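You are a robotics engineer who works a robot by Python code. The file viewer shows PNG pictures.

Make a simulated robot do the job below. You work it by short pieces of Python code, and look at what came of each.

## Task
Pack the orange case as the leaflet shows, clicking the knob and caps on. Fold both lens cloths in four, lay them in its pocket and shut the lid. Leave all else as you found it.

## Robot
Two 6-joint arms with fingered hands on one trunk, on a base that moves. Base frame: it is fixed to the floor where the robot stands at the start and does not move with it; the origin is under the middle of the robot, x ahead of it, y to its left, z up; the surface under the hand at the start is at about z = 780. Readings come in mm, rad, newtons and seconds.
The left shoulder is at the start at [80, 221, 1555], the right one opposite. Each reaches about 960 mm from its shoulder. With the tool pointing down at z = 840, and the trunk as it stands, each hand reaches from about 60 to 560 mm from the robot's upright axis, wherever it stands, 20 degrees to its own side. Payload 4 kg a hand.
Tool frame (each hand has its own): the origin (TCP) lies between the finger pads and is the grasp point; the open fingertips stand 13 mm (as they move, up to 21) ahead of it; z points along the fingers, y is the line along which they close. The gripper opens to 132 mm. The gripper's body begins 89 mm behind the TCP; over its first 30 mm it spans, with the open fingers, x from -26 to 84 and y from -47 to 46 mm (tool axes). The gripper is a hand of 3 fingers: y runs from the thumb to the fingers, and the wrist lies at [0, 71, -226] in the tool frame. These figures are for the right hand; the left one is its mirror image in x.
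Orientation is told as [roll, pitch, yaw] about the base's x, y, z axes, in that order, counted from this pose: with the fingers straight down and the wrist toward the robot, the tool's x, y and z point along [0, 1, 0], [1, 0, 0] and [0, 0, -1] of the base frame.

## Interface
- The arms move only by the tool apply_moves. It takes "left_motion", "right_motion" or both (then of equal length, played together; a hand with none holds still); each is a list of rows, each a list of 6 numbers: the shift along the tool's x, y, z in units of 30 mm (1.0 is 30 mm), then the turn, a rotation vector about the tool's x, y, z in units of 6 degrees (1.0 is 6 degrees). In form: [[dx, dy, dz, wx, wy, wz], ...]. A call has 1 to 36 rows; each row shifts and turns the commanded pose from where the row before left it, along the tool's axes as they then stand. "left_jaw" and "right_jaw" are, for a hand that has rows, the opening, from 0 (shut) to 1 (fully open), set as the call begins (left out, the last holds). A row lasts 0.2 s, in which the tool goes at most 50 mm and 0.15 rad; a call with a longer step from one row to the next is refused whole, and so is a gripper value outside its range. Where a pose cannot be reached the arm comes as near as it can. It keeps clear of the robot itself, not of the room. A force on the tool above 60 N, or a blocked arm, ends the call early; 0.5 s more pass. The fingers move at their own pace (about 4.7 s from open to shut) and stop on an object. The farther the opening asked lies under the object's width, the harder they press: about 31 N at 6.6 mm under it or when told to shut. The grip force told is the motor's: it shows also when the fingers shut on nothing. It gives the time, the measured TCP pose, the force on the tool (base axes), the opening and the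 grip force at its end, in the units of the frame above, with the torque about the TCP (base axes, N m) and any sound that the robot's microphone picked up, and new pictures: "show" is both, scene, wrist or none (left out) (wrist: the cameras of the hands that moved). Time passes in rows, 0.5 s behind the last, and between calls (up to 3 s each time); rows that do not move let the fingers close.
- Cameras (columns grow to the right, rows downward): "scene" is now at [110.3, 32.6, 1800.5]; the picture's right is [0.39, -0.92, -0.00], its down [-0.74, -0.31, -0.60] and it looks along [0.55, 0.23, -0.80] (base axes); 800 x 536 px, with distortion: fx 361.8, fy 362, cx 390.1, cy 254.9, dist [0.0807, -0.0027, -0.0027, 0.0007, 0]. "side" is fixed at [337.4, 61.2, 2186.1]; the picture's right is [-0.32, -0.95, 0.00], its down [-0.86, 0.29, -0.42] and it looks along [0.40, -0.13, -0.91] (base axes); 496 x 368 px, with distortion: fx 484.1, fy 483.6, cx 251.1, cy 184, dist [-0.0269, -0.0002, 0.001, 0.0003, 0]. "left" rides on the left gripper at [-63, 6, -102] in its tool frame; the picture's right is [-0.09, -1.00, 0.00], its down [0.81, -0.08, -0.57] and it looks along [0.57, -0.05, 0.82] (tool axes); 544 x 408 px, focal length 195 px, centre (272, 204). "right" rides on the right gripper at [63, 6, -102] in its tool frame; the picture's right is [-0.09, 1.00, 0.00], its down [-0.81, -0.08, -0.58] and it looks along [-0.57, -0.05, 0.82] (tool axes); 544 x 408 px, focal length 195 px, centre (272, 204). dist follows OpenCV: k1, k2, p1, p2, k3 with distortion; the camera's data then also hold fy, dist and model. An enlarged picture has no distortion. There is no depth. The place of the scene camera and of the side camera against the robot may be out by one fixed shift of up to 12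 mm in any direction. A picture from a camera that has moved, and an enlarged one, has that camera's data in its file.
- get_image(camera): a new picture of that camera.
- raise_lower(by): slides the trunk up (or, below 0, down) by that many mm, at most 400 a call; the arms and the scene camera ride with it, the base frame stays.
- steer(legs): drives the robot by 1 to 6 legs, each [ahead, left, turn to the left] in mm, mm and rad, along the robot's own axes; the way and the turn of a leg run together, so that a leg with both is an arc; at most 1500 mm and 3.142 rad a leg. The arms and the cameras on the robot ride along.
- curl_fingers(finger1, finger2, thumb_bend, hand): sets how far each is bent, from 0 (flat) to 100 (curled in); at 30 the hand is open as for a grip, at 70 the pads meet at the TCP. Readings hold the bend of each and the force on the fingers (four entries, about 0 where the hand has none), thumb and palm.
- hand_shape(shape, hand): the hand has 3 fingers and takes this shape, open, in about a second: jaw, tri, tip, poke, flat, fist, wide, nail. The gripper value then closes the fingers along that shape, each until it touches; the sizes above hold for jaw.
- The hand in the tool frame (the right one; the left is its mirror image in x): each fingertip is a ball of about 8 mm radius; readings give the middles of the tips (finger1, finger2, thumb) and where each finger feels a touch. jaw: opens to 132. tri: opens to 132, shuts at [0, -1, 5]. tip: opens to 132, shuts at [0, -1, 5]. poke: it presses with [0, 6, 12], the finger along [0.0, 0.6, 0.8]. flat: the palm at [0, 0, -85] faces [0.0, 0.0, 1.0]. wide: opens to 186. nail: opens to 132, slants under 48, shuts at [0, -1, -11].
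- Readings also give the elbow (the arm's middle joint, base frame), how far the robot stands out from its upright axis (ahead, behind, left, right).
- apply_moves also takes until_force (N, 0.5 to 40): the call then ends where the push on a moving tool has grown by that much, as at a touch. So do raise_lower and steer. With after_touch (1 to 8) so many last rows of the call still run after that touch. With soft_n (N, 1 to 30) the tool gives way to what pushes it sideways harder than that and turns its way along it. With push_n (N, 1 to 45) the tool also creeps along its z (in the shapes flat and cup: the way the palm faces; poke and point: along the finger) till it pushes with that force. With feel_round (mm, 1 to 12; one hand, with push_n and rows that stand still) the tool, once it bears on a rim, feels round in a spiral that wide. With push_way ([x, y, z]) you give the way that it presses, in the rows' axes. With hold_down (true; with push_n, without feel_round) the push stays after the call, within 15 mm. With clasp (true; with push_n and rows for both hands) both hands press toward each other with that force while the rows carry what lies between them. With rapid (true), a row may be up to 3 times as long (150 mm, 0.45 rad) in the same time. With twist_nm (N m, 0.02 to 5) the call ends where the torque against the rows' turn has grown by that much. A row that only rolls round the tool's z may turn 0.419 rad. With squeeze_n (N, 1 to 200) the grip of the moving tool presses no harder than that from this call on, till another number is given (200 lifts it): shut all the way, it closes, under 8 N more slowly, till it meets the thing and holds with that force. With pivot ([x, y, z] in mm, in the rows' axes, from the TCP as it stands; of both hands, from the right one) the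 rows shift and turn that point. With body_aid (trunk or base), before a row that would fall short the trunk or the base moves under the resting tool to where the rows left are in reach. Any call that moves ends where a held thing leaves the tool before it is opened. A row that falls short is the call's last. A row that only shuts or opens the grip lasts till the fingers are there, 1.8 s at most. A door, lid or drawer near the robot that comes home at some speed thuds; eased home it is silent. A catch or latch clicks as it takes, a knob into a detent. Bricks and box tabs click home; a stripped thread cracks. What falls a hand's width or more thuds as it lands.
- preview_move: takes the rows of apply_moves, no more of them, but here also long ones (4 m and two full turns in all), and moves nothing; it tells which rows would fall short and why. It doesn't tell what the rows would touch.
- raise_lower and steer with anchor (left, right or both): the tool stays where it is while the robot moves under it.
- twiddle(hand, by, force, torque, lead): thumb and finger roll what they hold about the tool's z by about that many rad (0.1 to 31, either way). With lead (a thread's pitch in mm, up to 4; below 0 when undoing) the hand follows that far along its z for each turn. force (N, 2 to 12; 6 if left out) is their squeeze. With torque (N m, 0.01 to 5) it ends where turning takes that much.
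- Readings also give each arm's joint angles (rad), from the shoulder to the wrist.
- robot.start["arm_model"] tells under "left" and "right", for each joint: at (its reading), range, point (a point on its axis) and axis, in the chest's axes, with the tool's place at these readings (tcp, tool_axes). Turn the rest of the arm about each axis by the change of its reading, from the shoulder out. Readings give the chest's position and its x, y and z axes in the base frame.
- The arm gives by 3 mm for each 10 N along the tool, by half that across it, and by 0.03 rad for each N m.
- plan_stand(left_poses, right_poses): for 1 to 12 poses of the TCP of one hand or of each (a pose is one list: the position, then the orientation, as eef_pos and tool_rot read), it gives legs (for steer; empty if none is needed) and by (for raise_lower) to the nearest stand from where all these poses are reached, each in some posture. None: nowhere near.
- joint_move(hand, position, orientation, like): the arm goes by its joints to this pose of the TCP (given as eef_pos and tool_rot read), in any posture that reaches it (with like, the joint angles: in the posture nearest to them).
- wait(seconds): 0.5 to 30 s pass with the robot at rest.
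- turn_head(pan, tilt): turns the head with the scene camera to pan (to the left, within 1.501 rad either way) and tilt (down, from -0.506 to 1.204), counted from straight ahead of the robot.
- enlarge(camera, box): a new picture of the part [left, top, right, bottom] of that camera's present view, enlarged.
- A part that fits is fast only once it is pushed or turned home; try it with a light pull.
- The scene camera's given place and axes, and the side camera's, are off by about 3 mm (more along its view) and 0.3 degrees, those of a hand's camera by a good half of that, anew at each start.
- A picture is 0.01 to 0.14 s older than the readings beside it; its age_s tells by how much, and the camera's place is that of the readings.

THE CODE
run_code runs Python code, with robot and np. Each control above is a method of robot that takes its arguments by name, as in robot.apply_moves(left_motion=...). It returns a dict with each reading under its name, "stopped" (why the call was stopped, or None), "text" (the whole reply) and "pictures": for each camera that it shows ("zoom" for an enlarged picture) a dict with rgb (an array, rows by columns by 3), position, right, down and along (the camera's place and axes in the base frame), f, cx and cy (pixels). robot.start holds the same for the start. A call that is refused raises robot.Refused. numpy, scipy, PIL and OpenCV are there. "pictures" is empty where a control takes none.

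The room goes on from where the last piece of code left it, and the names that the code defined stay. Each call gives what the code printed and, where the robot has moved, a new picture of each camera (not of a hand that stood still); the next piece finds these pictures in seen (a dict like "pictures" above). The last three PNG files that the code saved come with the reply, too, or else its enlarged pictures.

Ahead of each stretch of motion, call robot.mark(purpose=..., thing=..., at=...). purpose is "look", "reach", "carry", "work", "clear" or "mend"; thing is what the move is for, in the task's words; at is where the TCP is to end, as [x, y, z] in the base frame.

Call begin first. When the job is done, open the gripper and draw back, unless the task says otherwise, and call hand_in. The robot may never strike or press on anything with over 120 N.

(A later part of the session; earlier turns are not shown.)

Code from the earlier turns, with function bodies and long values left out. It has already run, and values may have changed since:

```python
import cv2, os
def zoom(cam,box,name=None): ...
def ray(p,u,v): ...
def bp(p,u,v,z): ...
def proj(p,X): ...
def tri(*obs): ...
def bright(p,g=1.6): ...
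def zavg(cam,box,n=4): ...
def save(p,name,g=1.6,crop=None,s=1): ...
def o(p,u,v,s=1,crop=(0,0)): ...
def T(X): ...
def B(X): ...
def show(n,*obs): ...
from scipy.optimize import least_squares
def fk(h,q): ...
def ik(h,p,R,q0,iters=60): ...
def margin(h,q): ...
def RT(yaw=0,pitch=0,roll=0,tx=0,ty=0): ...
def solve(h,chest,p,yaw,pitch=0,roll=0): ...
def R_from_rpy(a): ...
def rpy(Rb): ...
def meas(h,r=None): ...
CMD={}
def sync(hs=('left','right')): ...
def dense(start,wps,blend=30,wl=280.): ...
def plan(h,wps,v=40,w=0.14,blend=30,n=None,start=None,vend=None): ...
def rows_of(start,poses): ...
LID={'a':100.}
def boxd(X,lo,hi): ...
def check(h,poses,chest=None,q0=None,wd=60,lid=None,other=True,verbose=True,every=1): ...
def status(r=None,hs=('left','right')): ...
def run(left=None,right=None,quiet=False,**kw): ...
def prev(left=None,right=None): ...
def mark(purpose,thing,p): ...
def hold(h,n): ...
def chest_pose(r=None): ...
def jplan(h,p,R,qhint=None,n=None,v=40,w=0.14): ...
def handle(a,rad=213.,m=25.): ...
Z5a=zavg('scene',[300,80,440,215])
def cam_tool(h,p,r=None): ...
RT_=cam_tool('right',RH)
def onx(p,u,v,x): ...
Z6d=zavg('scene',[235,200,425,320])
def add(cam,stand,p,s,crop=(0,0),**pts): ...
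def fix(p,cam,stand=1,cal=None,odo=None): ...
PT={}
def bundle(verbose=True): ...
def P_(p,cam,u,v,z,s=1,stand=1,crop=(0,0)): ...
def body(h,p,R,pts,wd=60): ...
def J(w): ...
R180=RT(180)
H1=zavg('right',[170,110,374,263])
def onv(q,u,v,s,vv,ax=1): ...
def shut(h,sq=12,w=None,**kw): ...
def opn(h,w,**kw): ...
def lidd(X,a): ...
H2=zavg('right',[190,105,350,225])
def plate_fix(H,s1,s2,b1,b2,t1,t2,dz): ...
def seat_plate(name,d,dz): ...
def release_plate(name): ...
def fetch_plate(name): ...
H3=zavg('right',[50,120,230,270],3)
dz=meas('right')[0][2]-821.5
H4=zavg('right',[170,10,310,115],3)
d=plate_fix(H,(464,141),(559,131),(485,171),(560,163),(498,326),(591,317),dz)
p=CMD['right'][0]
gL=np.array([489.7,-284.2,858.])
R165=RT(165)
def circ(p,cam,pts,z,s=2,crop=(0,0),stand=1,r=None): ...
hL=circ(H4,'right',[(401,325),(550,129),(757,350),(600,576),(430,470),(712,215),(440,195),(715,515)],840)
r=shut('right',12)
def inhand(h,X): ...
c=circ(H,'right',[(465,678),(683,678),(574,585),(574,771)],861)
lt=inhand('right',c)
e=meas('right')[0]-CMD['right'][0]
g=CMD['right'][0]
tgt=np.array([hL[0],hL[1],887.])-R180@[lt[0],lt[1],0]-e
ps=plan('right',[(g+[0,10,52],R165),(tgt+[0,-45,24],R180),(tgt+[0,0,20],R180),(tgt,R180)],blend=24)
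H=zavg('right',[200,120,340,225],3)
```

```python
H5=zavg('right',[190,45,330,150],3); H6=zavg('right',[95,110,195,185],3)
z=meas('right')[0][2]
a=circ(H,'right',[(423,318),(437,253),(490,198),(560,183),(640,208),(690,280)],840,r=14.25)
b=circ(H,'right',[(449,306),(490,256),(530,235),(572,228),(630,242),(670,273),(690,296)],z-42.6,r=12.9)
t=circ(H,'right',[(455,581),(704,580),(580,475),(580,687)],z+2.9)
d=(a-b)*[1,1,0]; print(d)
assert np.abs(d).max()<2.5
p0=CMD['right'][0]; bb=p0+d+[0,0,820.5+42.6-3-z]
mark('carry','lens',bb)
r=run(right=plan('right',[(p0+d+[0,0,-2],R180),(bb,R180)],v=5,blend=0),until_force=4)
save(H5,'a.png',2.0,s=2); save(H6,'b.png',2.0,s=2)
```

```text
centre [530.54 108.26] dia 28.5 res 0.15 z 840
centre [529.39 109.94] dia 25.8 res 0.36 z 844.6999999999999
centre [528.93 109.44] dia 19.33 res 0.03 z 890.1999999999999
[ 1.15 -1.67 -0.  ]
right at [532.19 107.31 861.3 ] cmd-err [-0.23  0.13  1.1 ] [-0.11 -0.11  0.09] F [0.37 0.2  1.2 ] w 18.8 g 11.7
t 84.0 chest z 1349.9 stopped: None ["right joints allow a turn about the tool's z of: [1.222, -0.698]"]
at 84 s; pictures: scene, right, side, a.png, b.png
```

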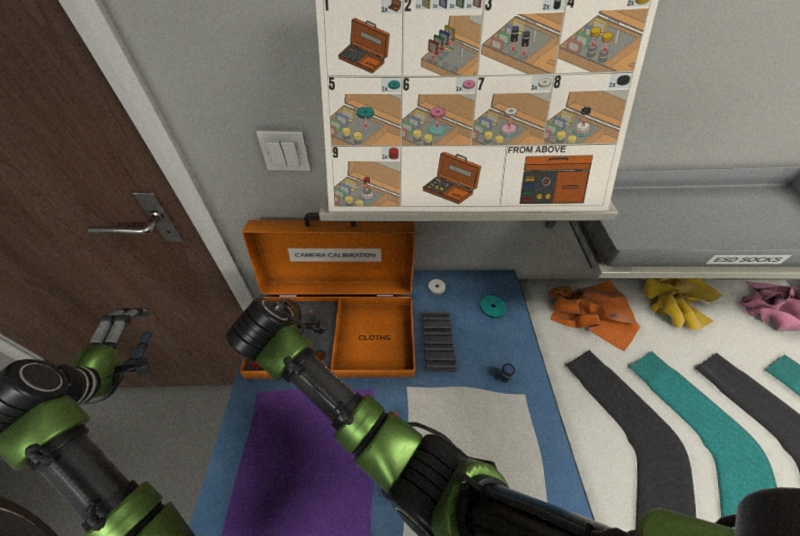

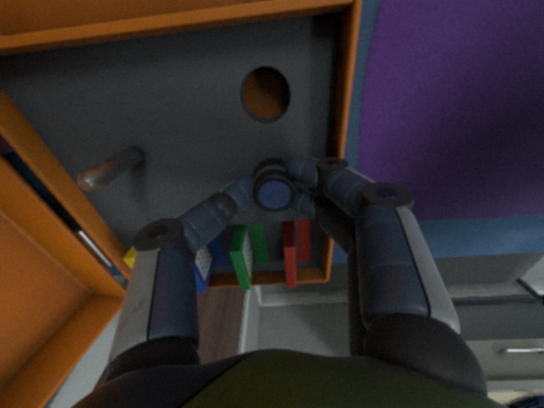

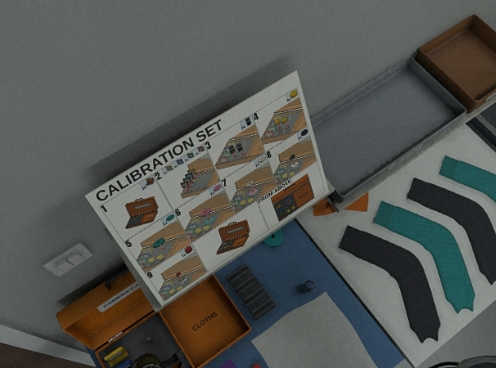

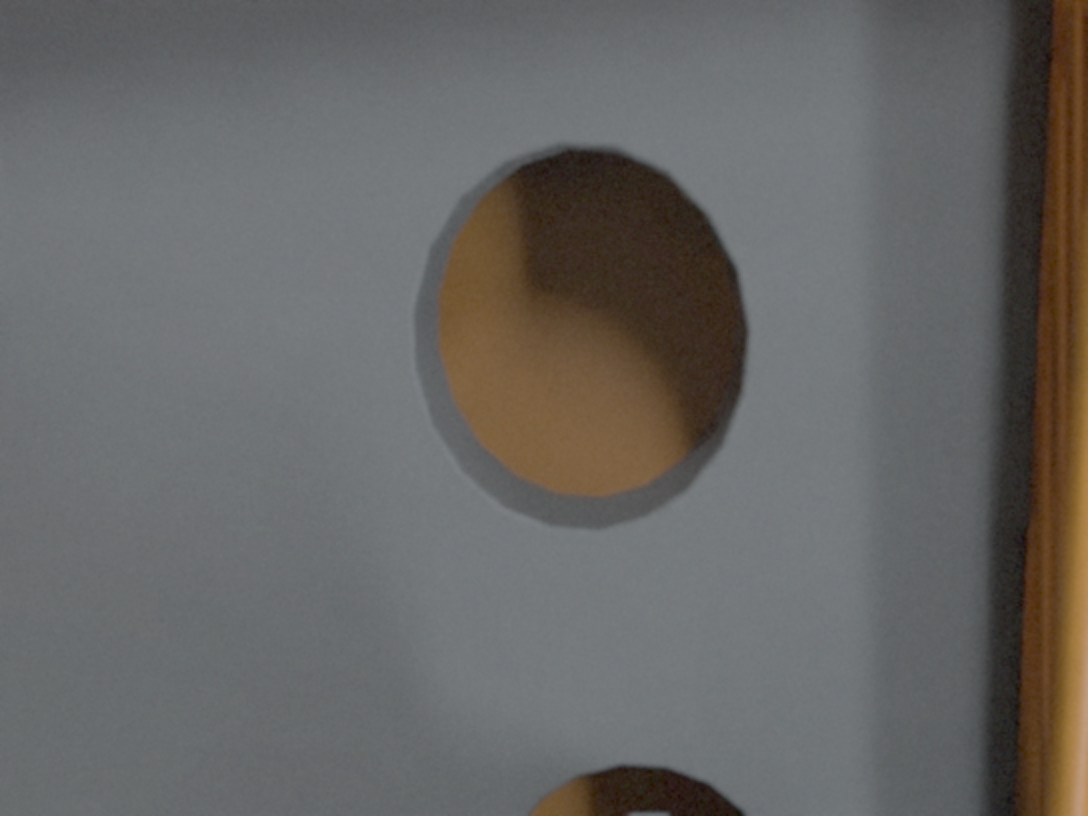

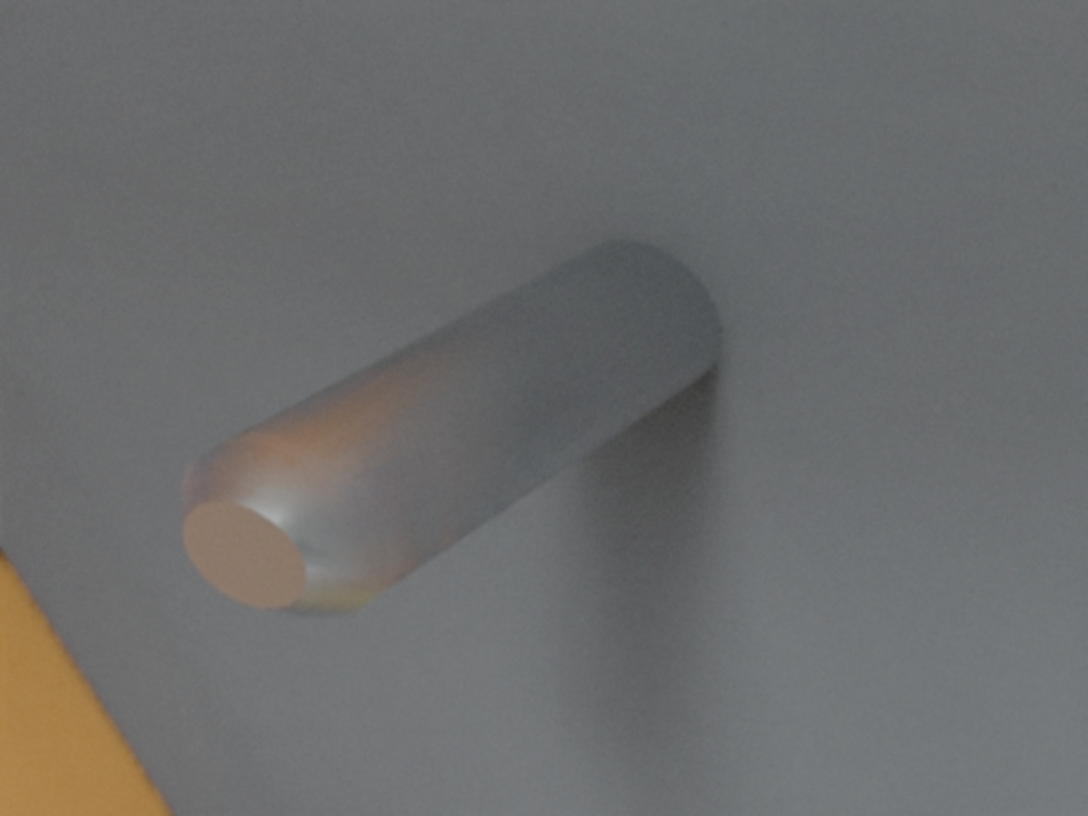

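```python
hR=circ(H5,'right',[(414,330),(570,143),(748,330),(590,529),(460,470),(700,470),(460,200),(680,190)],840)
print('post top',P_(H6,'right',244,554,882.5,2)); circ(H6,'right',[(600,244),(630,239),(680,262),(712,300),(722,335),(715,365)],840,r=4.8)
p=CMD['right'][0]; mark('clear','lens',p+[0,0,40]); opn('right',33,quiet=True)
gR=np.array([492.9,-348.3,858.]); R160=RT(160)
ps=plan('right',[(p+[0,0,40],R180),(gR+[0,0,44],R160),(gR+[0,0,24],R160)],blend=26); check('right',ps,wd=40)
mark('reach','lens',gR); run(right=ps[:2],quiet=True); run(right=ps[2:],right_jaw=J(40))
H=zavg('right',[200,120,340,225],3)
def blob(p,cam,z,fn,s=1,amin=300):
    "centre of the largest blob near the picture's middle, back-projected on height z"
    im=cv2.GaussianBlur(p['rgb'],(0,0),1.5).astype(float); m=fn(im).astype(np.uint8)
    cs,_=cv2.findContours(m,cv2.RETR_EXTERNAL,cv2.CHAIN_APPROX_NONE); c=max(cs,key=cv2.contourArea)[:,0]
    return circ(p,cam,c[::4],z,s=1)
lensfn=lambda im:(im[...,2]>1.33*im[...,1])&(im[...,2]>40)&(im[...,0]>0.72*im[...,1])
c=blob(H,'right',861,lensfn); save(H,'a.png',2.0,s=2)
```

```text
centre [530.74  58.18] dia 28.33 res 0.21 z 840
post top [617.94  82.46 882.5 ]
centre [617.25  82.34] dia 9.6 res 0.22 z 840
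right 15 rows; ikerr 0.0 margin 0.15 dq 0.12 {'case': (27, 'finger')} q [ 0.02 -0.16  0.    2.24 -0.21 -1.41 -2.85]
right at [ 494.36 -349.11  881.3 ] cmd-err [ 1.46 -0.81 -0.7 ] [-0.11  0.04  0.2 ] F [0.03 0.1  0.3 ] w 40.8 g 0.0
t 89.2 chest z 1349.9 stopped: None ["right joints allow a turn about the tool's z of: [1.222, 0.0]"]
centre [ 493.03 -348.46] dia 19.04 res 0.14 z 861
at 89 s; pictures: scene, right, side, a.png
```

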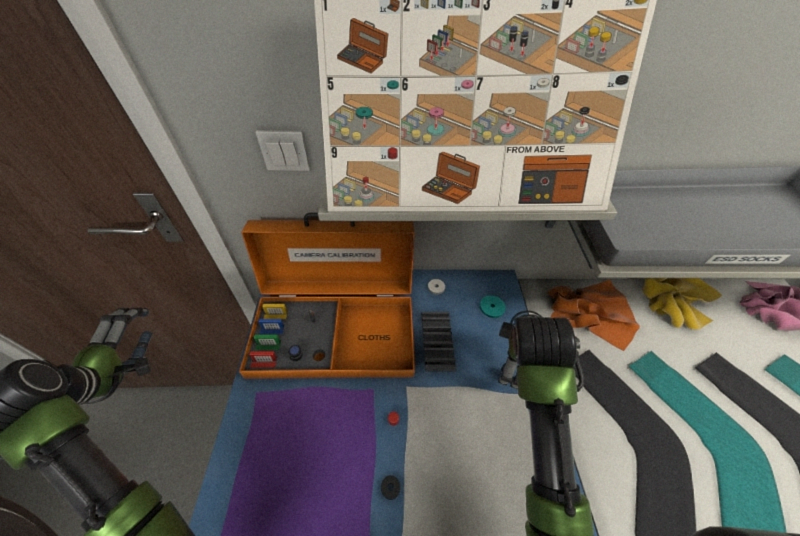

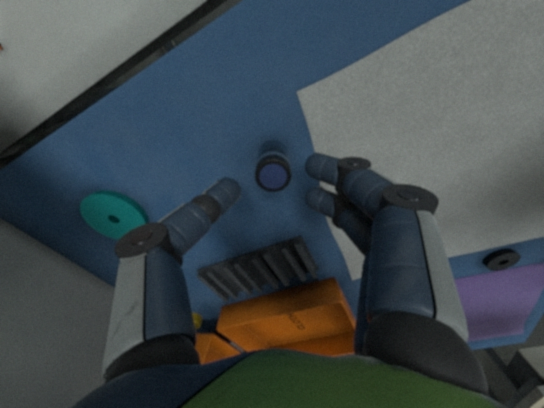

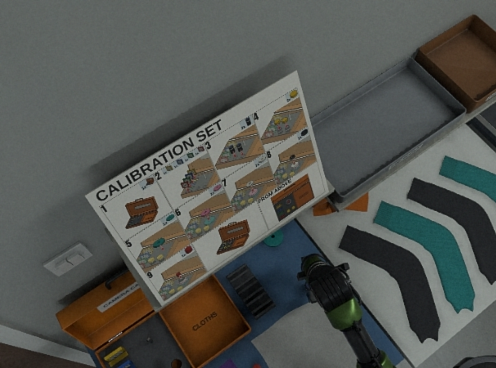

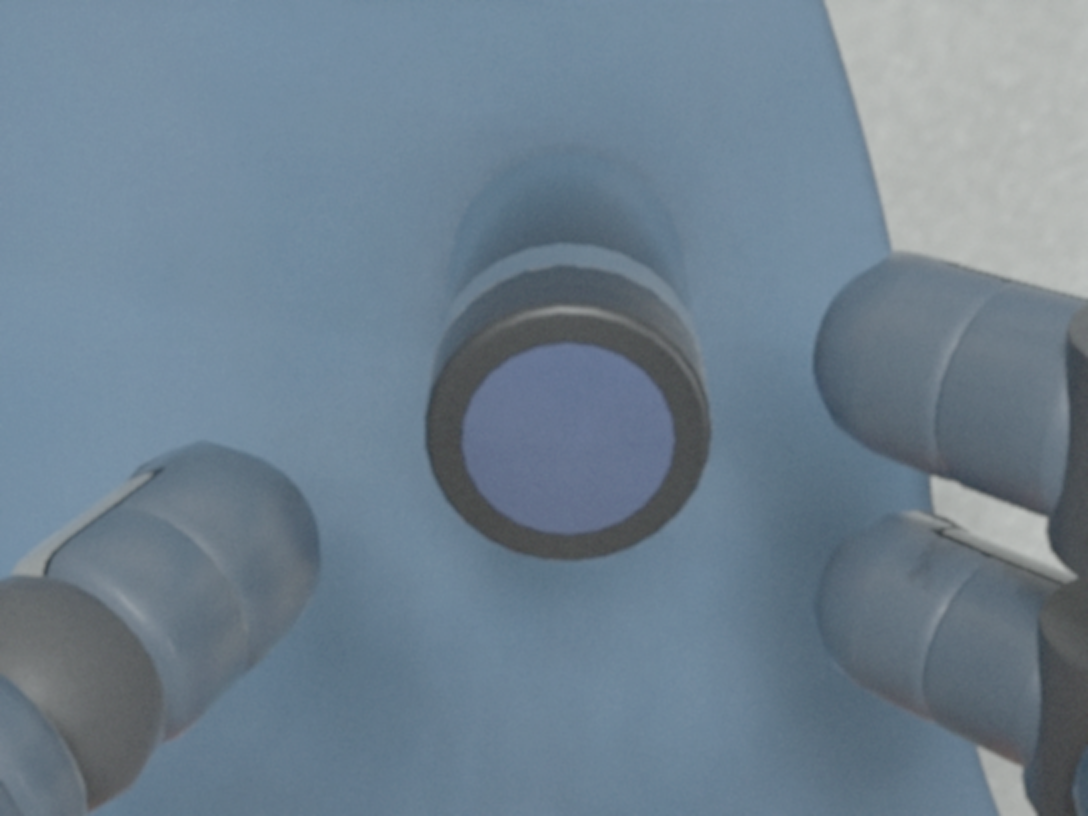

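```python
e=meas('right')[0]-CMD['right'][0]
g=np.r_[c[:2],858.]-R160@[-0.5,2.0,0]
run(right=plan('right',[(g-e,R160)],v=14))
r=shut('right',12); assert 15<r['right_gripper_width']<24
H=zavg('right',[200,120,340,225],2); c=blob(H,'right',861,lensfn); lt=inhand('right',c); print(lt); dz=meas('right')[0][2]-815.5
e=np.array([0.2,-0.2,0]); g=CMD['right'][0]
tgt=np.array([hR[0],hR[1]-0.4,887.])-R180@[lt[0],lt[1],0]-e
ps=plan('right',[(g+[0,10,52],R160),(tgt+[0,-45,24],R180),(tgt+[0,0,20],R180),(tgt,R180)],blend=24); check('right',ps,wd=20)
mark('carry','lens',tgt-[0,0,24]); run(right=ps)
H=zavg('right',[200,120,340,225],3); save(H,'a.png',2.0,s=2)
```

```text
right at [ 494.19 -348.96  857.8 ] cmd-err [ 0.9  -0.15 -0.9 ] [-0.2  -0.05  0.2 ] F [ 0.1  -0.35  0.7 ] w 40.8 g 0.1
t 90.4 chest z 1349.9 stopped: None ["right joints allow a turn about the tool's z of: [1.222, 0.0]"]
right at [ 494.94 -349.6   857.8 ] cmd-err [ 1.65 -0.8  -0.9 ] [-0.15 -0.07  0.2 ] F [-0.18 -0.26  0.  ] w 17.2 g 8.0
t 92.1 chest z 1349.9 stopped: None ["right joints allow a turn about the tool's z of: [1.222, 0.0]"]
centre [ 493.6  -347.83] dia 19.18 res 0.13 z 861
[-1.21  1.85 -3.21]
right 14 rows; ikerr 0.0 margin 0.17 dq 0.11 {'case': (35, 'finger')} q [-0.85  0.37  0.    1.6  -0.51 -1.48 -2.37]
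right at [532.62  56.8  885.9 ] cmd-err [ 0.23  0.03 -1.1 ] [ 0.11 -0.11  0.09] F [ 0.23 -0.28 -0.4 ] w 18.0 g 8.1
t 95.4 chest z 1349.9 stopped: None ["right joints allow a turn about the tool's z of: [0.873, -0.524]"]
at 95 s; pictures: scene, right, side, a.png
```

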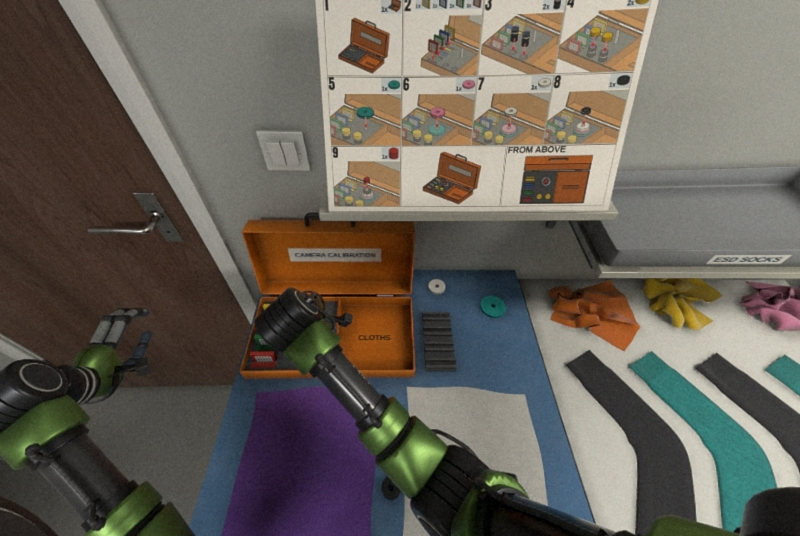

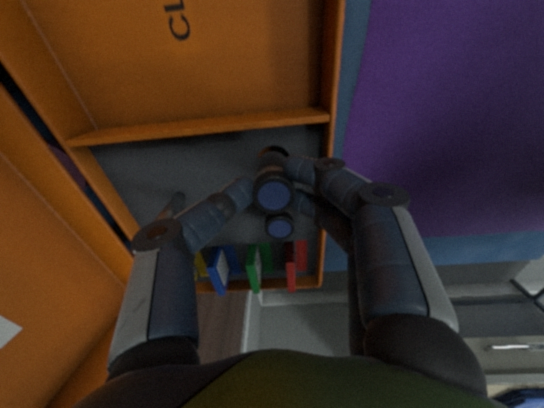

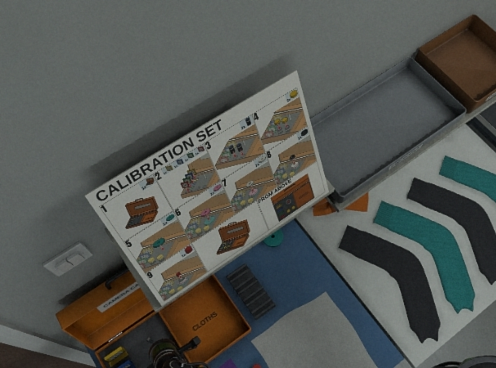

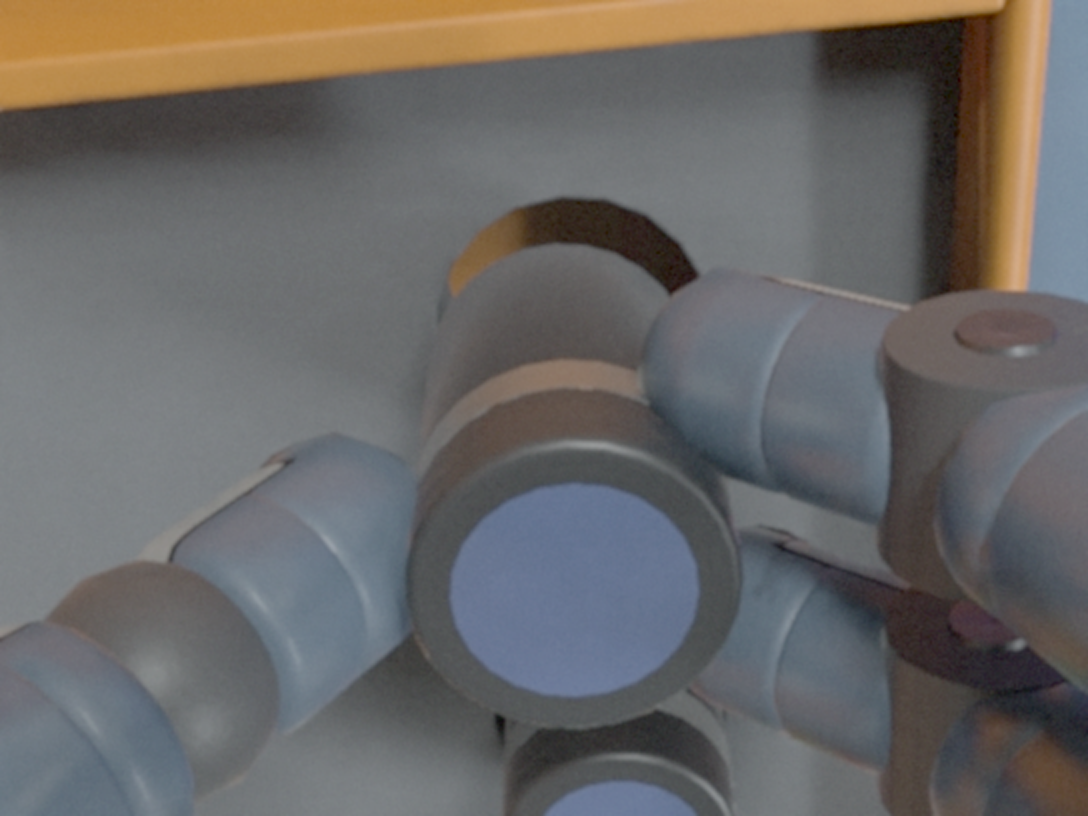

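```python
z=meas('right')[0][2]
a=circ(H,'right',[(440,310),(450,275),(480,232),(520,208),(570,197),(620,204),(670,235),(698,273)],840,r=14.25)
b=circ(H,'right',[(456,296),(490,266),(530,247),(570,242),(620,254),(650,273),(669,293)],z-dz,r=12.9)
d=(a-b)*[1,1,0]; print(d)
assert np.abs(d).max()<2.8
p0=CMD['right'][0]; bb=p0+d+[0,0,818.7+dz-2-z]
mark('carry','lens',bb)
r=run(right=plan('right',[(p0+d+[0,0,-1.5],R180),(bb,R180)],v=5,blend=0),until_force=4)
```

```text
centre [530.61  57.76] dia 28.5 res 0.18 z 840
centre [531.84  59.47] dia 25.8 res 0.17 z 843.6
[-1.23 -1.72 -0.  ]
right at [531.35  56.04 861.4 ] cmd-err [0.18 0.98 1.3 ] [ 0.23 -0.11  0.09] F [-0.04  0.22  0.6 ] w 18.4 g 11.7
t 97.8 chest z 1349.8 stopped: stopped in row 8 (right hand): the force on the tool changed by as much as was asked; the commanded pose now lies on the row's line, as far along as the tool got ["right joints allow a turn about the tool's z of: [1.047, -0.524]", "stopped in row 8 (right hand): the force on the tool changed by as much as was asked; the commanded pose now lies on the row's line, as far along as the tool got"]
at 98 s; pictures: scene, right, side
```

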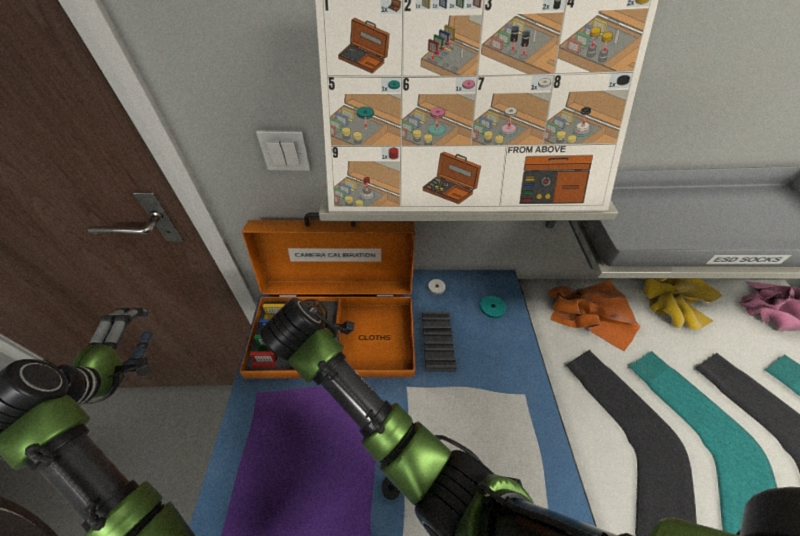

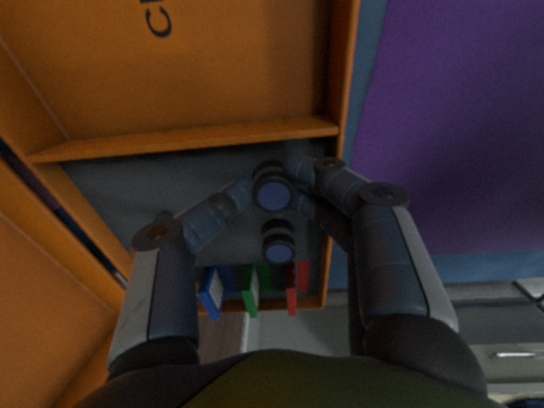

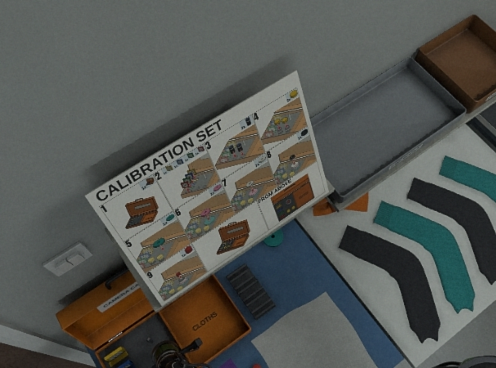

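```python
def tri2(a,b):
    (p1,c1,s1,u1,v1,k1),(p2,c2,s2,u2,v2,k2)=a,b
    return tri((fix(p1,c1,s1),*o(p1,u1,v1,k1)[1:]),(fix(p2,c2,s2),*o(p2,u2,v2,k2)[1:]))
rimTL=tri2((Z6d,'scene',1,42,229,1.5),(Z5a,'scene',0,315,166,2)); backTL=tri2((Z6d,'scene',1,81,151,1.5),(Z5a,'scene',0,332,129,2)); rimBL=tri2((Z6d,'scene',1,160,618,1.5),(Z5a,'scene',0,372,616,2))
print(rimTL,backTL,rimBL)
q1=fix(Z6d,'scene'); q2=fix(Z5a,'scene',0)
def uzline(q,u,v,s):
    o_,d=ray(q,*o(q,u,v,s)[1:]); return o_[[0,2]],d[[0,2]]
def meet(l1,l2):
    t=np.linalg.solve(np.c_[l1[1],-l2[1]],l2[0]-l1[0]); return l1[0]+t[0]*l1[1]
bar=meet(uzline(q1,500,115.5,1.5),uzline(q2,785,66,2)); print('bar',bar)
print('bar dia',np.linalg.norm(onv(q2,785,53,2,bar[0],0)-onv(q2,785,80,2,bar[0],0)),onv(q2,647,120,2,742,0),onv(q2,671,120,2,742,0))
hinge=meet(uzline(q1,327,630,1.5),uzline(q2,523,625,2)); print('hinge',hinge)
e_=(rimTL[0]-rimBL[0])[[0,2]]; a0=np.degrees(np.arctan2(e_[1],-e_[0])); print('angle',a0,np.linalg.norm(e_))
a=np.radians(a0); e=np.array([-np.cos(a),np.sin(a)]); m=np.array([np.sin(a),np.cos(a)])
for n,X in dict(bar=bar,rimTL=rimTL[0][[0,2]],backTL=backTL[0][[0,2]],foot=PT['footL'][[0,2]],rimBL=rimBL[0][[0,2]]).items(): print(n,(X-hinge)@e,(X-hinge)@m)
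```

```text
(array([ 712.52,  217.25, 1043.89]), [0.0, 0.0]) (array([ 758.01,  217.73, 1036.72]), [0.1, 0.1]) (array([682.03, 219.15, 859.45]), [0.2, 0.2])
bar [ 742.63 1068.39]
bar dia 10.61620450074799 [ 742.     89.26 1047.43] [ 742.     79.76 1047.39]
hinge [678.46 856.83]
angle 99.38735925655746 186.94498791114592
bar 219.19667467866287 28.800664646809494
rimTL 190.1150552617505 3.0946880093102855
backTL 190.45822430973897 49.14420060056294
foot 191.76029643686422 29.650938432841674
rimBL 3.1700673506046124 3.094688009310277
at 98 s; pictures: none, as the robot has not moved
```

```python
HU,HZ=678.5,856.8
def handle(a,v=55):
    a=np.radians(a); return np.array([HU-219.2*np.cos(a)+28.3*np.sin(a),v,HZ+219.2*np.sin(a)+28.3*np.cos(a)])
def toolcam(p,h='right'):
    q=dict(p); sx=1 if h=='right' else -1
    for k in('position','right','down','along'): q[k]=RT_[k]
    return q
def tx(p,u,v,x,s=2):
    q=toolcam(p); return onx(q,*o(q,u,v,s)[1:],x)
print('w17.6 thumb joint',tx(H1,285,515,0),'edge',tx(H1,210,470,0),'finger joint',tx(H1,873,280,21),'edge',tx(H1,961,287,21),'tip',tx(H1,684,308,12))
print('w4.4 thumb joint',tx(H2,300,682,0),'finger joint',tx(H2,890,398,21),tx(H2,998,402,21))
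def fingers2d(w):
    y=w/2+8.5
    return [(y,5,8),(0.80*y+19,-12.5,10.5),(35+0.5*y,-45,14)]
def face_clear(rel,w,dz=0):
    "clearance of the finger on the inner side to the lid's front face; rel = angle between tool z and the handle's inward direction"
    c,s=np.cos(np.radians(rel)),np.sin(np.radians(rel)); out=[]
    F=np.array(fingers2d(w)); 
    for t in np.linspace(0,2,21):
        i=min(int(t),1); f=F[i]+(F[i+1]-F[i])*(t-i); y,z,rr=f; z=z+dz
        depth=y*s+z*c; side=y*c-z*s
        out.append(np.hypot(max(28.7-depth,0),max(side-25,0))-rr)
    return round(min(out),1)
for rel in (30,40,45,50,55,60): print(rel,[face_clear(rel,w) for w in (8,18,24,30)])
cp,cR=chest_pose()
def tryfam(h,yaw,p0,p1,chz,q0,v=58,ty=0,du=0):
    ps=[(handle(a,v),RT(yaw,p1+(p0-p1)*a/100,ty=ty)) for a in np.linspace(100,0,21)]
    c=(np.array([cp[0]+du,cp[1],chz]),cR); print(h,yaw,p0,p1,chz,'ty',ty)
    q=check(h,ps[:1],chest=c,q0=q0,other=False,wd=20); check(h,ps[1:],chest=c,q0=q,other=False,wd=8,lid=-90)
for chz in (1350,1420,1480): tryfam('left',0,35,55,chz,[0,0.5,0,1.5,0,-1.8,0],ty=-12)
tryfam('left',-180,35,52,1350,[-0.2,0.4,0,1.6,-0.2,-1.0,-2.8],ty=10)
tryfam('right',180,35,52,1350,[-0.8,0.7,0,1.2,-0.7,-1.0,-2.2])
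```

```text
w17.6 thumb joint [  0.   -27.55 -11.12] edge [  0.   -38.59  -0.74] finger joint [ 21.    33.24 -10.59] edge [ 21.    40.3  -13.74] tip [12.   17.33  6.13]
w4.4 thumb joint [  0.   -21.39 -10.72] finger joint [ 21.    26.96 -10.52] [ 21.    34.17 -12.81]
30 [np.float64(10.1), np.float64(7.6), np.float64(6.1), np.float64(4.6)]
40 [np.float64(8.8), np.float64(5.6), np.float64(3.7), np.float64(1.8)]
45 [np.float64(6.8), np.float64(4.0), np.float64(2.3), np.float64(0.4)]
50 [np.float64(4.4), np.float64(1.6), np.float64(-0.1), np.float64(-1.8)]
55 [np.float64(1.8), np.float64(-1.0), np.float64(-2.6), np.float64(-4.3)]
60 [np.float64(-0.7), np.float64(-3.7), np.float64(-5.4), np.float64(-7.0)]
left 0 35 55 1350 ty -12
left 1 rows; ikerr 0.0 margin -0.39 dq 0.6 {'wall': (19, 'finger'), 'shelf': (18, 'cam'), 'leaflet': (43, 'cam'), 'switch': (37, 'finger'), 'lid': (3, 'finger')} q [-0.03  0.69  0.    1.63  0.24 -2.4   0.08]
left 20 rows; ikerr 0.0 margin -0.51 dq 0.1 {'wall': (41, 'finger'), 'table': (43, 'finger'), 'shelf': (12, 'cam'), 'leaflet': (37, 'cam')} q [-0.1  -0.51  0.    2.38  0.14 -1.61 -0.04]
left 0 35 55 1420 ty -12
left 1 rows; ikerr 0.0 margin -0.24 dq 0.45 {'wall': (19, 'finger'), 'shelf': (18, 'cam'), 'leaflet': (43, 'cam'), 'switch': (37, 'finger'), 'lid': (3, 'finger')} q [-0.03  0.59  0.    1.58  0.21 -2.25  0.03]
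left 20 rows; ikerr 0.0 margin -0.33 dq 0.1 {'wall': (41, 'finger'), 'table': (43, 'finger'), 'shelf': (12, 'cam'), 'leaflet': (37, 'cam')} q [-0.1  -0.53  0.    2.19  0.14 -1.4  -0.07]
left 0 35 55 1480 ty -12
left 1 rows; ikerr 0.0 margin -0.1 dq 0.31 {'wall': (19, 'finger'), 'shelf': (18, 'cam'), 'leaflet': (43, 'cam'), 'switch': (37, 'finger'), 'lid': (3, 'finger')} q [-0.03  0.52  0.    1.5   0.19 -2.11 -0.01]
left 20 rows; ikerr 0.0 margin -0.17 dq 0.1 {'wall': (41, 'finger'), 'table': (43, 'finger'), 'shelf': (12, 'cam'), 'leaflet': (37, 'cam')} q [-0.1  -0.51  0.    2.    0.14 -1.23 -0.09]
left -180 35 52 1350 ty 10
left 1 rows; ikerr 0.0 margin -0.06 dq 0.41 {'wall': (20, 'finger'), 'shelf': (32, 'adapter'), 'switch': (36, 'finger'), 'lid': (1, 'finger')} q [-0.06  0.31  0.    2.01  0.09 -1.   -3.06]
left 20 rows; ikerr 0.0 margin -0.06 dq 0.96 {'wall': (43, 'finger'), 'table': (43, 'finger'), 'shelf': (31, 'adapter')} q [-0.23 -0.74  0.    2.18 -2.61 -0.19 -0.42]
right 180 35 52 1350 ty 0
right 1 rows; ikerr 0.0 margin 0.58 dq 0.27 {'wall': (20, 'finger'), 'shelf': (-4, 'wrist'), 'leaflet': (16, 'wrist'), 'switch': (37, 'finger'), 'lid': (3, 'finger')} q [-0.73  0.64  0.    1.47 -0.83 -1.06 -2.42]
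right 20 rows; ikerr 0.0 margin 0.57 dq 0.07 {'wall': (43, 'finger'), 'table': (44, 'finger'), 'shelf': (1, 'adapter'), 'leaflet': (22, 'adapter')} q [-1.3   0.03  0.    1.63 -1.58 -1.3  -1.65]
at 98 s; pictures: none, as the robot has not moved
```

```python
def lidd(X,a):
    a=np.radians(a); e=np.array([-np.cos(a),np.sin(a)]); m=np.array([np.sin(a),np.cos(a)])
    Y=X[:,[0,2]]-[HU,HZ]; L=np.c_[Y@e,X[:,1],Y@m]
    bs=[([3,-152,45],[191,218,49.5]),([3,-152,3],[7,218,49]),([187,-152,3],[191,218,49]),([3,214,3],[191,218,49]),([3,-152,3],[191,-148,49]),([191,-21,23],[224,90,34])]
    return np.min([boxd(L,*b) for b in bs],0)
def body(h,p,R,pts,wd=60):
    sx=1 if h=='right' else -1; hs=[]; y=wd/2+8.5; k=36+y*0.5
    for x,sg in((-12,1),(12,1),(0,-1)): hs+=[(x,sg*(y*0.8+19),-11,9),(x,sg*k,-45,14),(x,sg*(k+30)/2,-70,13)]
    for yy in(-20,0,20):
        for z in(-112,-130): hs.append((0,yy,z,28))
    hs+=[(67,6,-105,18),(45,6,-125,14),(0,25,-172,42),(0,70,-226,54)]
    hs=np.array(hs,float); hs[:,0]*=sx
    X=hs[:,:3]@R.T+p; rad=hs[:,3]; names=['finger']*9+['palm']*6+['cam','cam','adapter','wrist']
    for a,b,rr,nm in((5,3,48,'forearm'),(3,1,60,'upper')):
        for s in np.linspace(0.15,1,7): X=np.vstack([X,pts[a]+(pts[b]-pts[a])*s]); rad=np.r_[rad,rr]; names.append(nm)
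    return X,rad,names
HV=55
for ty in(-7,7):
    Rh=RT(180,40,ty=ty); print(ty,Rh[:,2])
TY=7 if RT(180,40,ty=7)[1,2]<0 else -7
def hpose(a): 
    R=RT(180,52+(40-52)*a/99.4,ty=TY); return handle(a,HV)-2*R[:,2],R
LID['a']=99.4
gh,Rh=hpose(99.4); pre=gh-26*Rh[:,2]
p=CMD['right'][0]
psH=plan('right',[(p+[0,0,45],R180),(np.array([610,HV+5,1060]),RT(180,32,ty=TY)),(gh-62*Rh[:,2]+[0,0,-4],Rh),(pre,Rh)],blend=40)
q=check('right',psH,wd=26); check('right',[(gh,Rh)],q0=q,wd=22)
arc=[hpose(a) for a in np.linspace(99.4,0,21)]; check('right',arc,q0=q,wd=8,lid=-90)
prev(right=psH)
```

```text
-7 [ 0.64  0.12 -0.76]
7 [ 0.64 -0.12 -0.76]
right 11 rows; ikerr 0.0 margin 0.48 dq 0.1 {'wall': (41, 'finger'), 'shelf': (-5, 'cam'), 'leaflet': (19, 'cam'), 'case': (27, 'finger'), 'switch': (42, 'finger'), 'lid': (27, 'finger')} q [-0.8   0.63  0.    1.48 -1.03 -1.12 -2.4 ]
right 1 rows; ikerr 0.0 margin 0.65 dq 0.07 {'wall': (26, 'finger'), 'shelf': (22, 'adapter'), 'switch': (39, 'finger'), 'lid': (2, 'finger')} q [-0.77  0.64  0.    1.42 -1.04 -1.07 -2.35]
right 21 rows; ikerr 0.0 margin 0.55 dq 0.07 {'wall': (30, 'finger'), 'shelf': (19, 'cam'), 'leaflet': (43, 'adapter'), 'switch': (43, 'finger'), 'other': (4, 'wrist')} q [-1.32  0.09  0.    1.56 -1.6  -1.41 -1.72]
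every row is in reach
right fingertips at the last pose, as now bent (base frame): [[671.0, 251.0, 1078.0], [666.0, 275.0, 1075.0], [692.0, 271.0, 1100.0]]
at 98 s; pictures: scene, side
```

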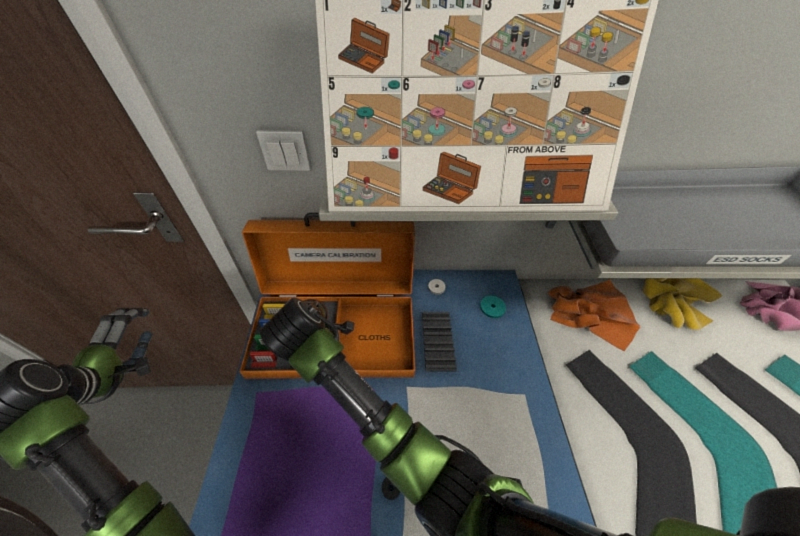

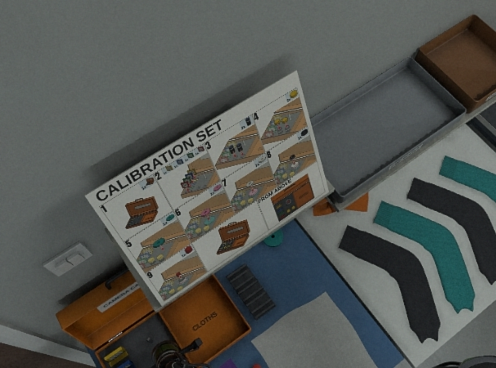

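```python
def hpose(a): 
    s=a/99.4; R=RT(180,47+(41-47)*s,ty=-5+12*s); return handle(a,HV)-2*R[:,2],R
gh,Rh=hpose(99.4); pre=gh-22*Rh[:,2]
psH=plan('right',[(p+[0,0,45],R180),(np.array([615,HV+15,1050]),RT(180,38,ty=7)),(np.array([690,HV+12,1092]),RT(180,48,ty=7)),(pre,Rh)],blend=36)
q=check('right',psH,wd=26); check('right',[(gh,Rh)],q0=q,wd=22)
arc=[hpose(a) for a in np.linspace(99.4,0,21)]; check('right',arc,q0=q,wd=8,lid=-90)
mark('clear','lens',p+[0,0,40]); opn('right',31,quiet=True)
mark('reach','lid',gh); run(right=psH[:2],quiet=True); run(right=psH[2:],right_jaw=J(23))
H=zavg('right',[150,90,390,270],3); save(H,'a.png',2.0,s=2)
```

```text
right 11 rows; ikerr 0.0 margin 0.49 dq 0.12 {'wall': (39, 'finger'), 'shelf': (12, 'cam'), 'leaflet': (40, 'cam'), 'case': (27, 'finger'), 'switch': (42, 'finger'), 'lid': (23, 'finger')} q [-0.8   0.62  0.    1.48 -1.05 -1.1  -2.38]
right 1 rows; ikerr 0.0 margin 0.67 dq 0.06 {'wall': (26, 'finger'), 'shelf': (23, 'adapter'), 'switch': (40, 'finger'), 'lid': (1, 'finger')} q [-0.78  0.63  0.    1.42 -1.06 -1.05 -2.34]
right 21 rows; ikerr 0.0 margin 0.6 dq 0.08 {'wall': (30, 'finger'), 'shelf': (18, 'adapter'), 'leaflet': (42, 'adapter'), 'switch': (43, 'finger'), 'other': (32, 'wrist')} q [-1.26 -0.03  0.    1.75 -1.46 -1.21 -1.69]
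right at [ 727.19   58.4  1086.2 ] cmd-err [ 0.6   0.47 -0.21] [-0.47 -0.03  0.2 ] F [-1.14 -1.01  2.2 ] w 23.6 g 0.1
t 102.2 chest z 1349.8 stopped: None ["right joints allow a turn about the tool's z of: [1.571, -0.349]"]
at 102 s; pictures: scene, right, side, a.png
```

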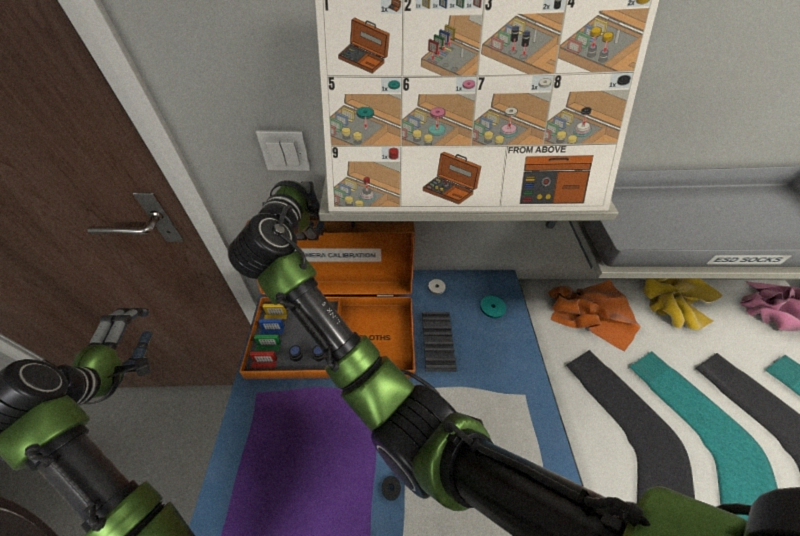

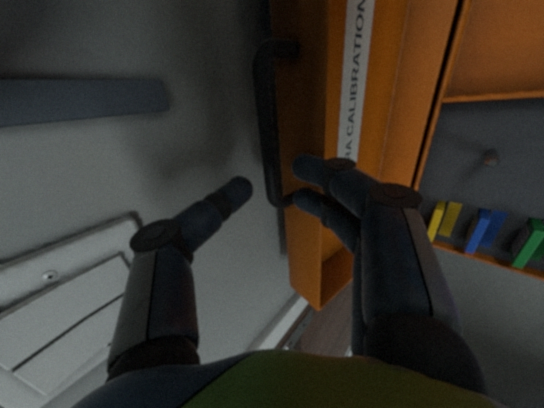

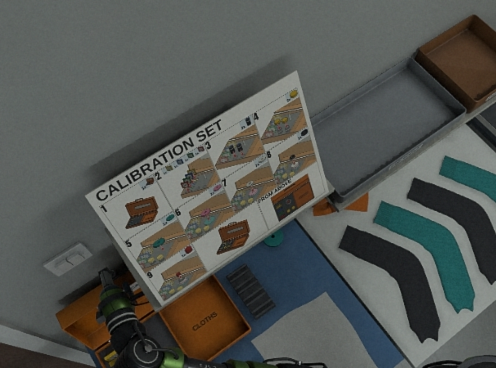

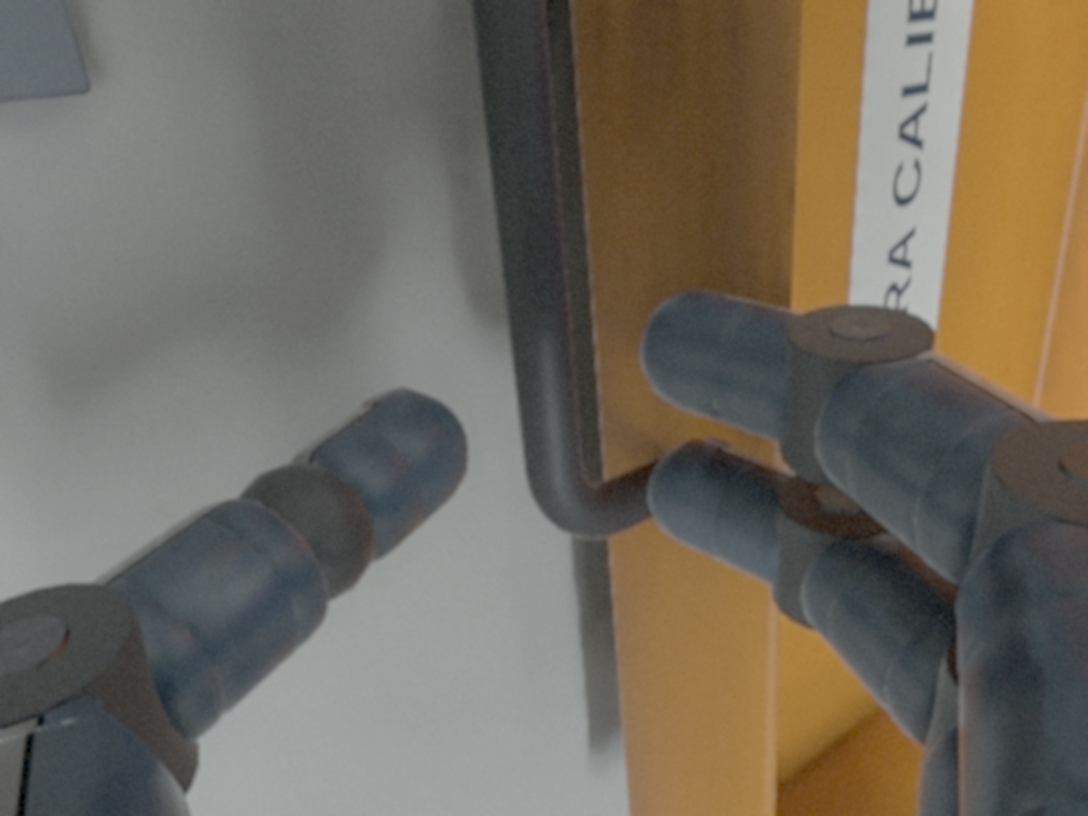

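```python
q=fix(H,'right'); print(proj(q,[handle(99.4,v) for v in (20,40,60,72)])*2)
HV=53; gh,Rh=hpose(99.4)
mark('reach','lid',gh)
r=run(right=plan('right',[(gh,Rh)],v=10),until_force=6)
r=shut('right',8); print(r['right_fingertips'],r['right_finger forces'])
def arcposes(a0,a1,n,ease=(True,True)):
    wt=np.ones(n)
    if ease[0]: wt[0]=0.4; wt[1]=0.75
    if ease[1]: wt[-1]=0.35; wt[-2]=0.7
    return [hpose(a) for a in a0+(a1-a0)*np.cumsum(wt)/wt.sum()]
mark('work','lid',hpose(0)[0])
r=run(right=arcposes(99.4,60,8)); print(r['right_fingertips'],r['right_finger forces'])
H=zavg('right',[150,90,390,270],2); save(H,'a.png',2.0,s=1.5)
```

```text
[[526.99 138.76]
 [540.22 283.66]
 [551.7  409.46]
 [557.89 477.28]]
right at [ 740.68   53.26 1070.5 ] cmd-err [-0.24  0.01  0.57] [-0.38 -0.08  0.27] F [-1.72 -0.84  4.9 ] w 23.2 g 0.1
t 103.8 chest z 1349.9 stopped: None ["right joints allow a turn about the tool's z of: [1.745, -0.349]"]
right at [ 741.76   53.03 1069.7 ] cmd-err [ 0.84 -0.21 -0.23] [-0.47 -0.08  0.2 ] F [ 0.57 -1.22  2.8 ] w 3.2 g 8.0
t 105.3 chest z 1349.9 stopped: None ["right joints allow a turn about the tool's z of: [1.745, -0.349]"]
[[12.0, 9.8, 6.7], [-11.7, 8.1, 5.0], [0.4, -12.7, 4.4]] [4.1, 3.6, 0.1, 0.0, 8.9, 0.0]
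right at [ 593.19   52.5  1060.4 ] cmd-err [ 1.15 -0.57 -1.84] [-0.41  0.06 -0.18] F [ 2.23 -1.62 -0.9 ] w 3.2 g 8.0
t 107.3 chest z 1349.8 stopped: None ["right joints allow a turn about the tool's z of: [1.222, -0.524]"]
[[12.2, 10.7, 6.4], [-11.5, 10.1, 5.8], [0.4, -10.5, 2.4]] [5.6, 5.6, 0.0, 0.0, 7.2, 0.0]
at 107 s; pictures: scene, right, side, a.png
```

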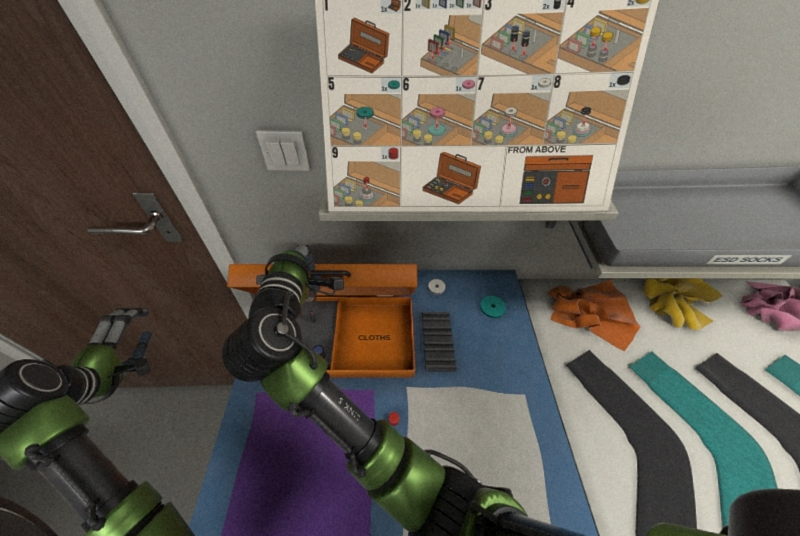

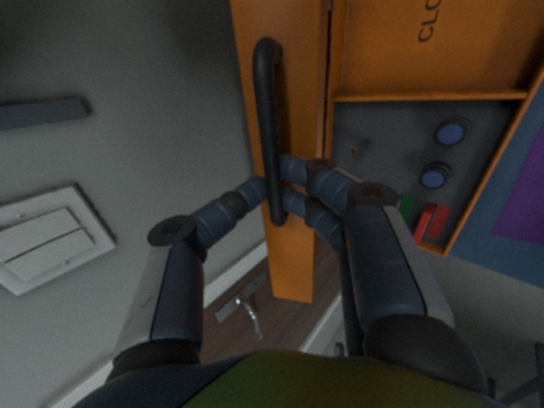

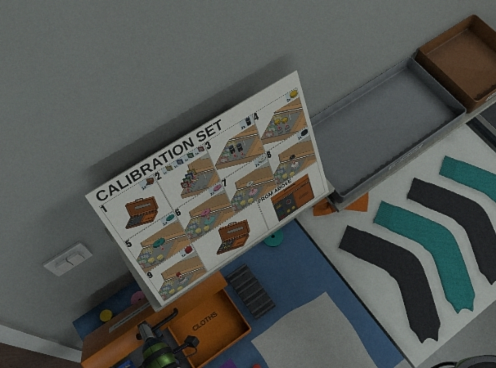

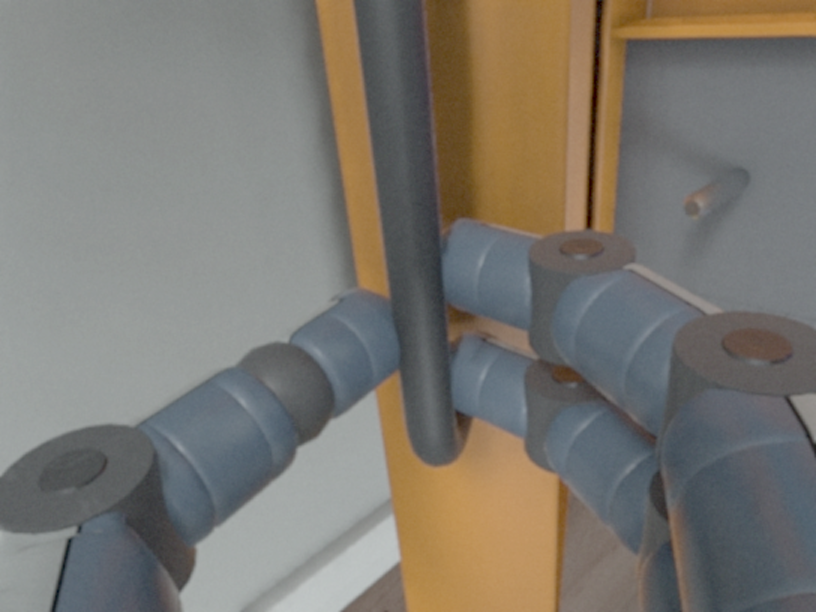

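```python
r=run(right=arcposes(60,4,11)); print(r['right_fingertips'],r['right_finger forces'])
r=run(right=[hpose(a) for a in (2.8,1.6,0.5,-0.5,-1.3)],until_force=4); print(r['right_fingertips'],r['right_finger forces'])
H=zavg('right',[150,90,390,270],2); save(H,'a.png',2.0,s=1.5)
ZD5=zavg('side',[70,270,170,345],3); save(ZD5,'b.png',2.2,s=2)
```

```text
right at [460.92  51.62 901.3 ] cmd-err [ 0.56 -1.22 -0.39] [-0.07 -0.34  0.01] F [ 1.97 -1.43  2.4 ] w 3.2 g 8.0
t 110.0 chest z 1349.9 stopped: None ["right joints allow a turn about the tool's z of: [1.222, -0.873]"]
[[11.4, 9.4, 6.1], [-11.5, 10.1, 5.8], [0.0, -12.9, 5.4]] [3.9, 4.4, 0.0, 0.1, 9.1, 0.1]
right at [457.98  51.58 881.6 ] cmd-err [ 0.72 -1.24  0.12] [-0.23 -0.13  0.07] F [ 1.67 -1.03  4.7 ] w 3.2 g 8.6
t 111.6 chest z 1349.9 stopped: None ["right joints allow a turn about the tool's z of: [1.396, -0.873]", 'heard: click']
[[11.4, 9.4, 6.1], [-11.5, 10.1, 5.8], [0.0, -12.9, 5.4]] [3.6, 4.3, 0.0, 0.0, 10.4, 0.1]
at 112 s; pictures: scene, right, side, a.png, b.png
```

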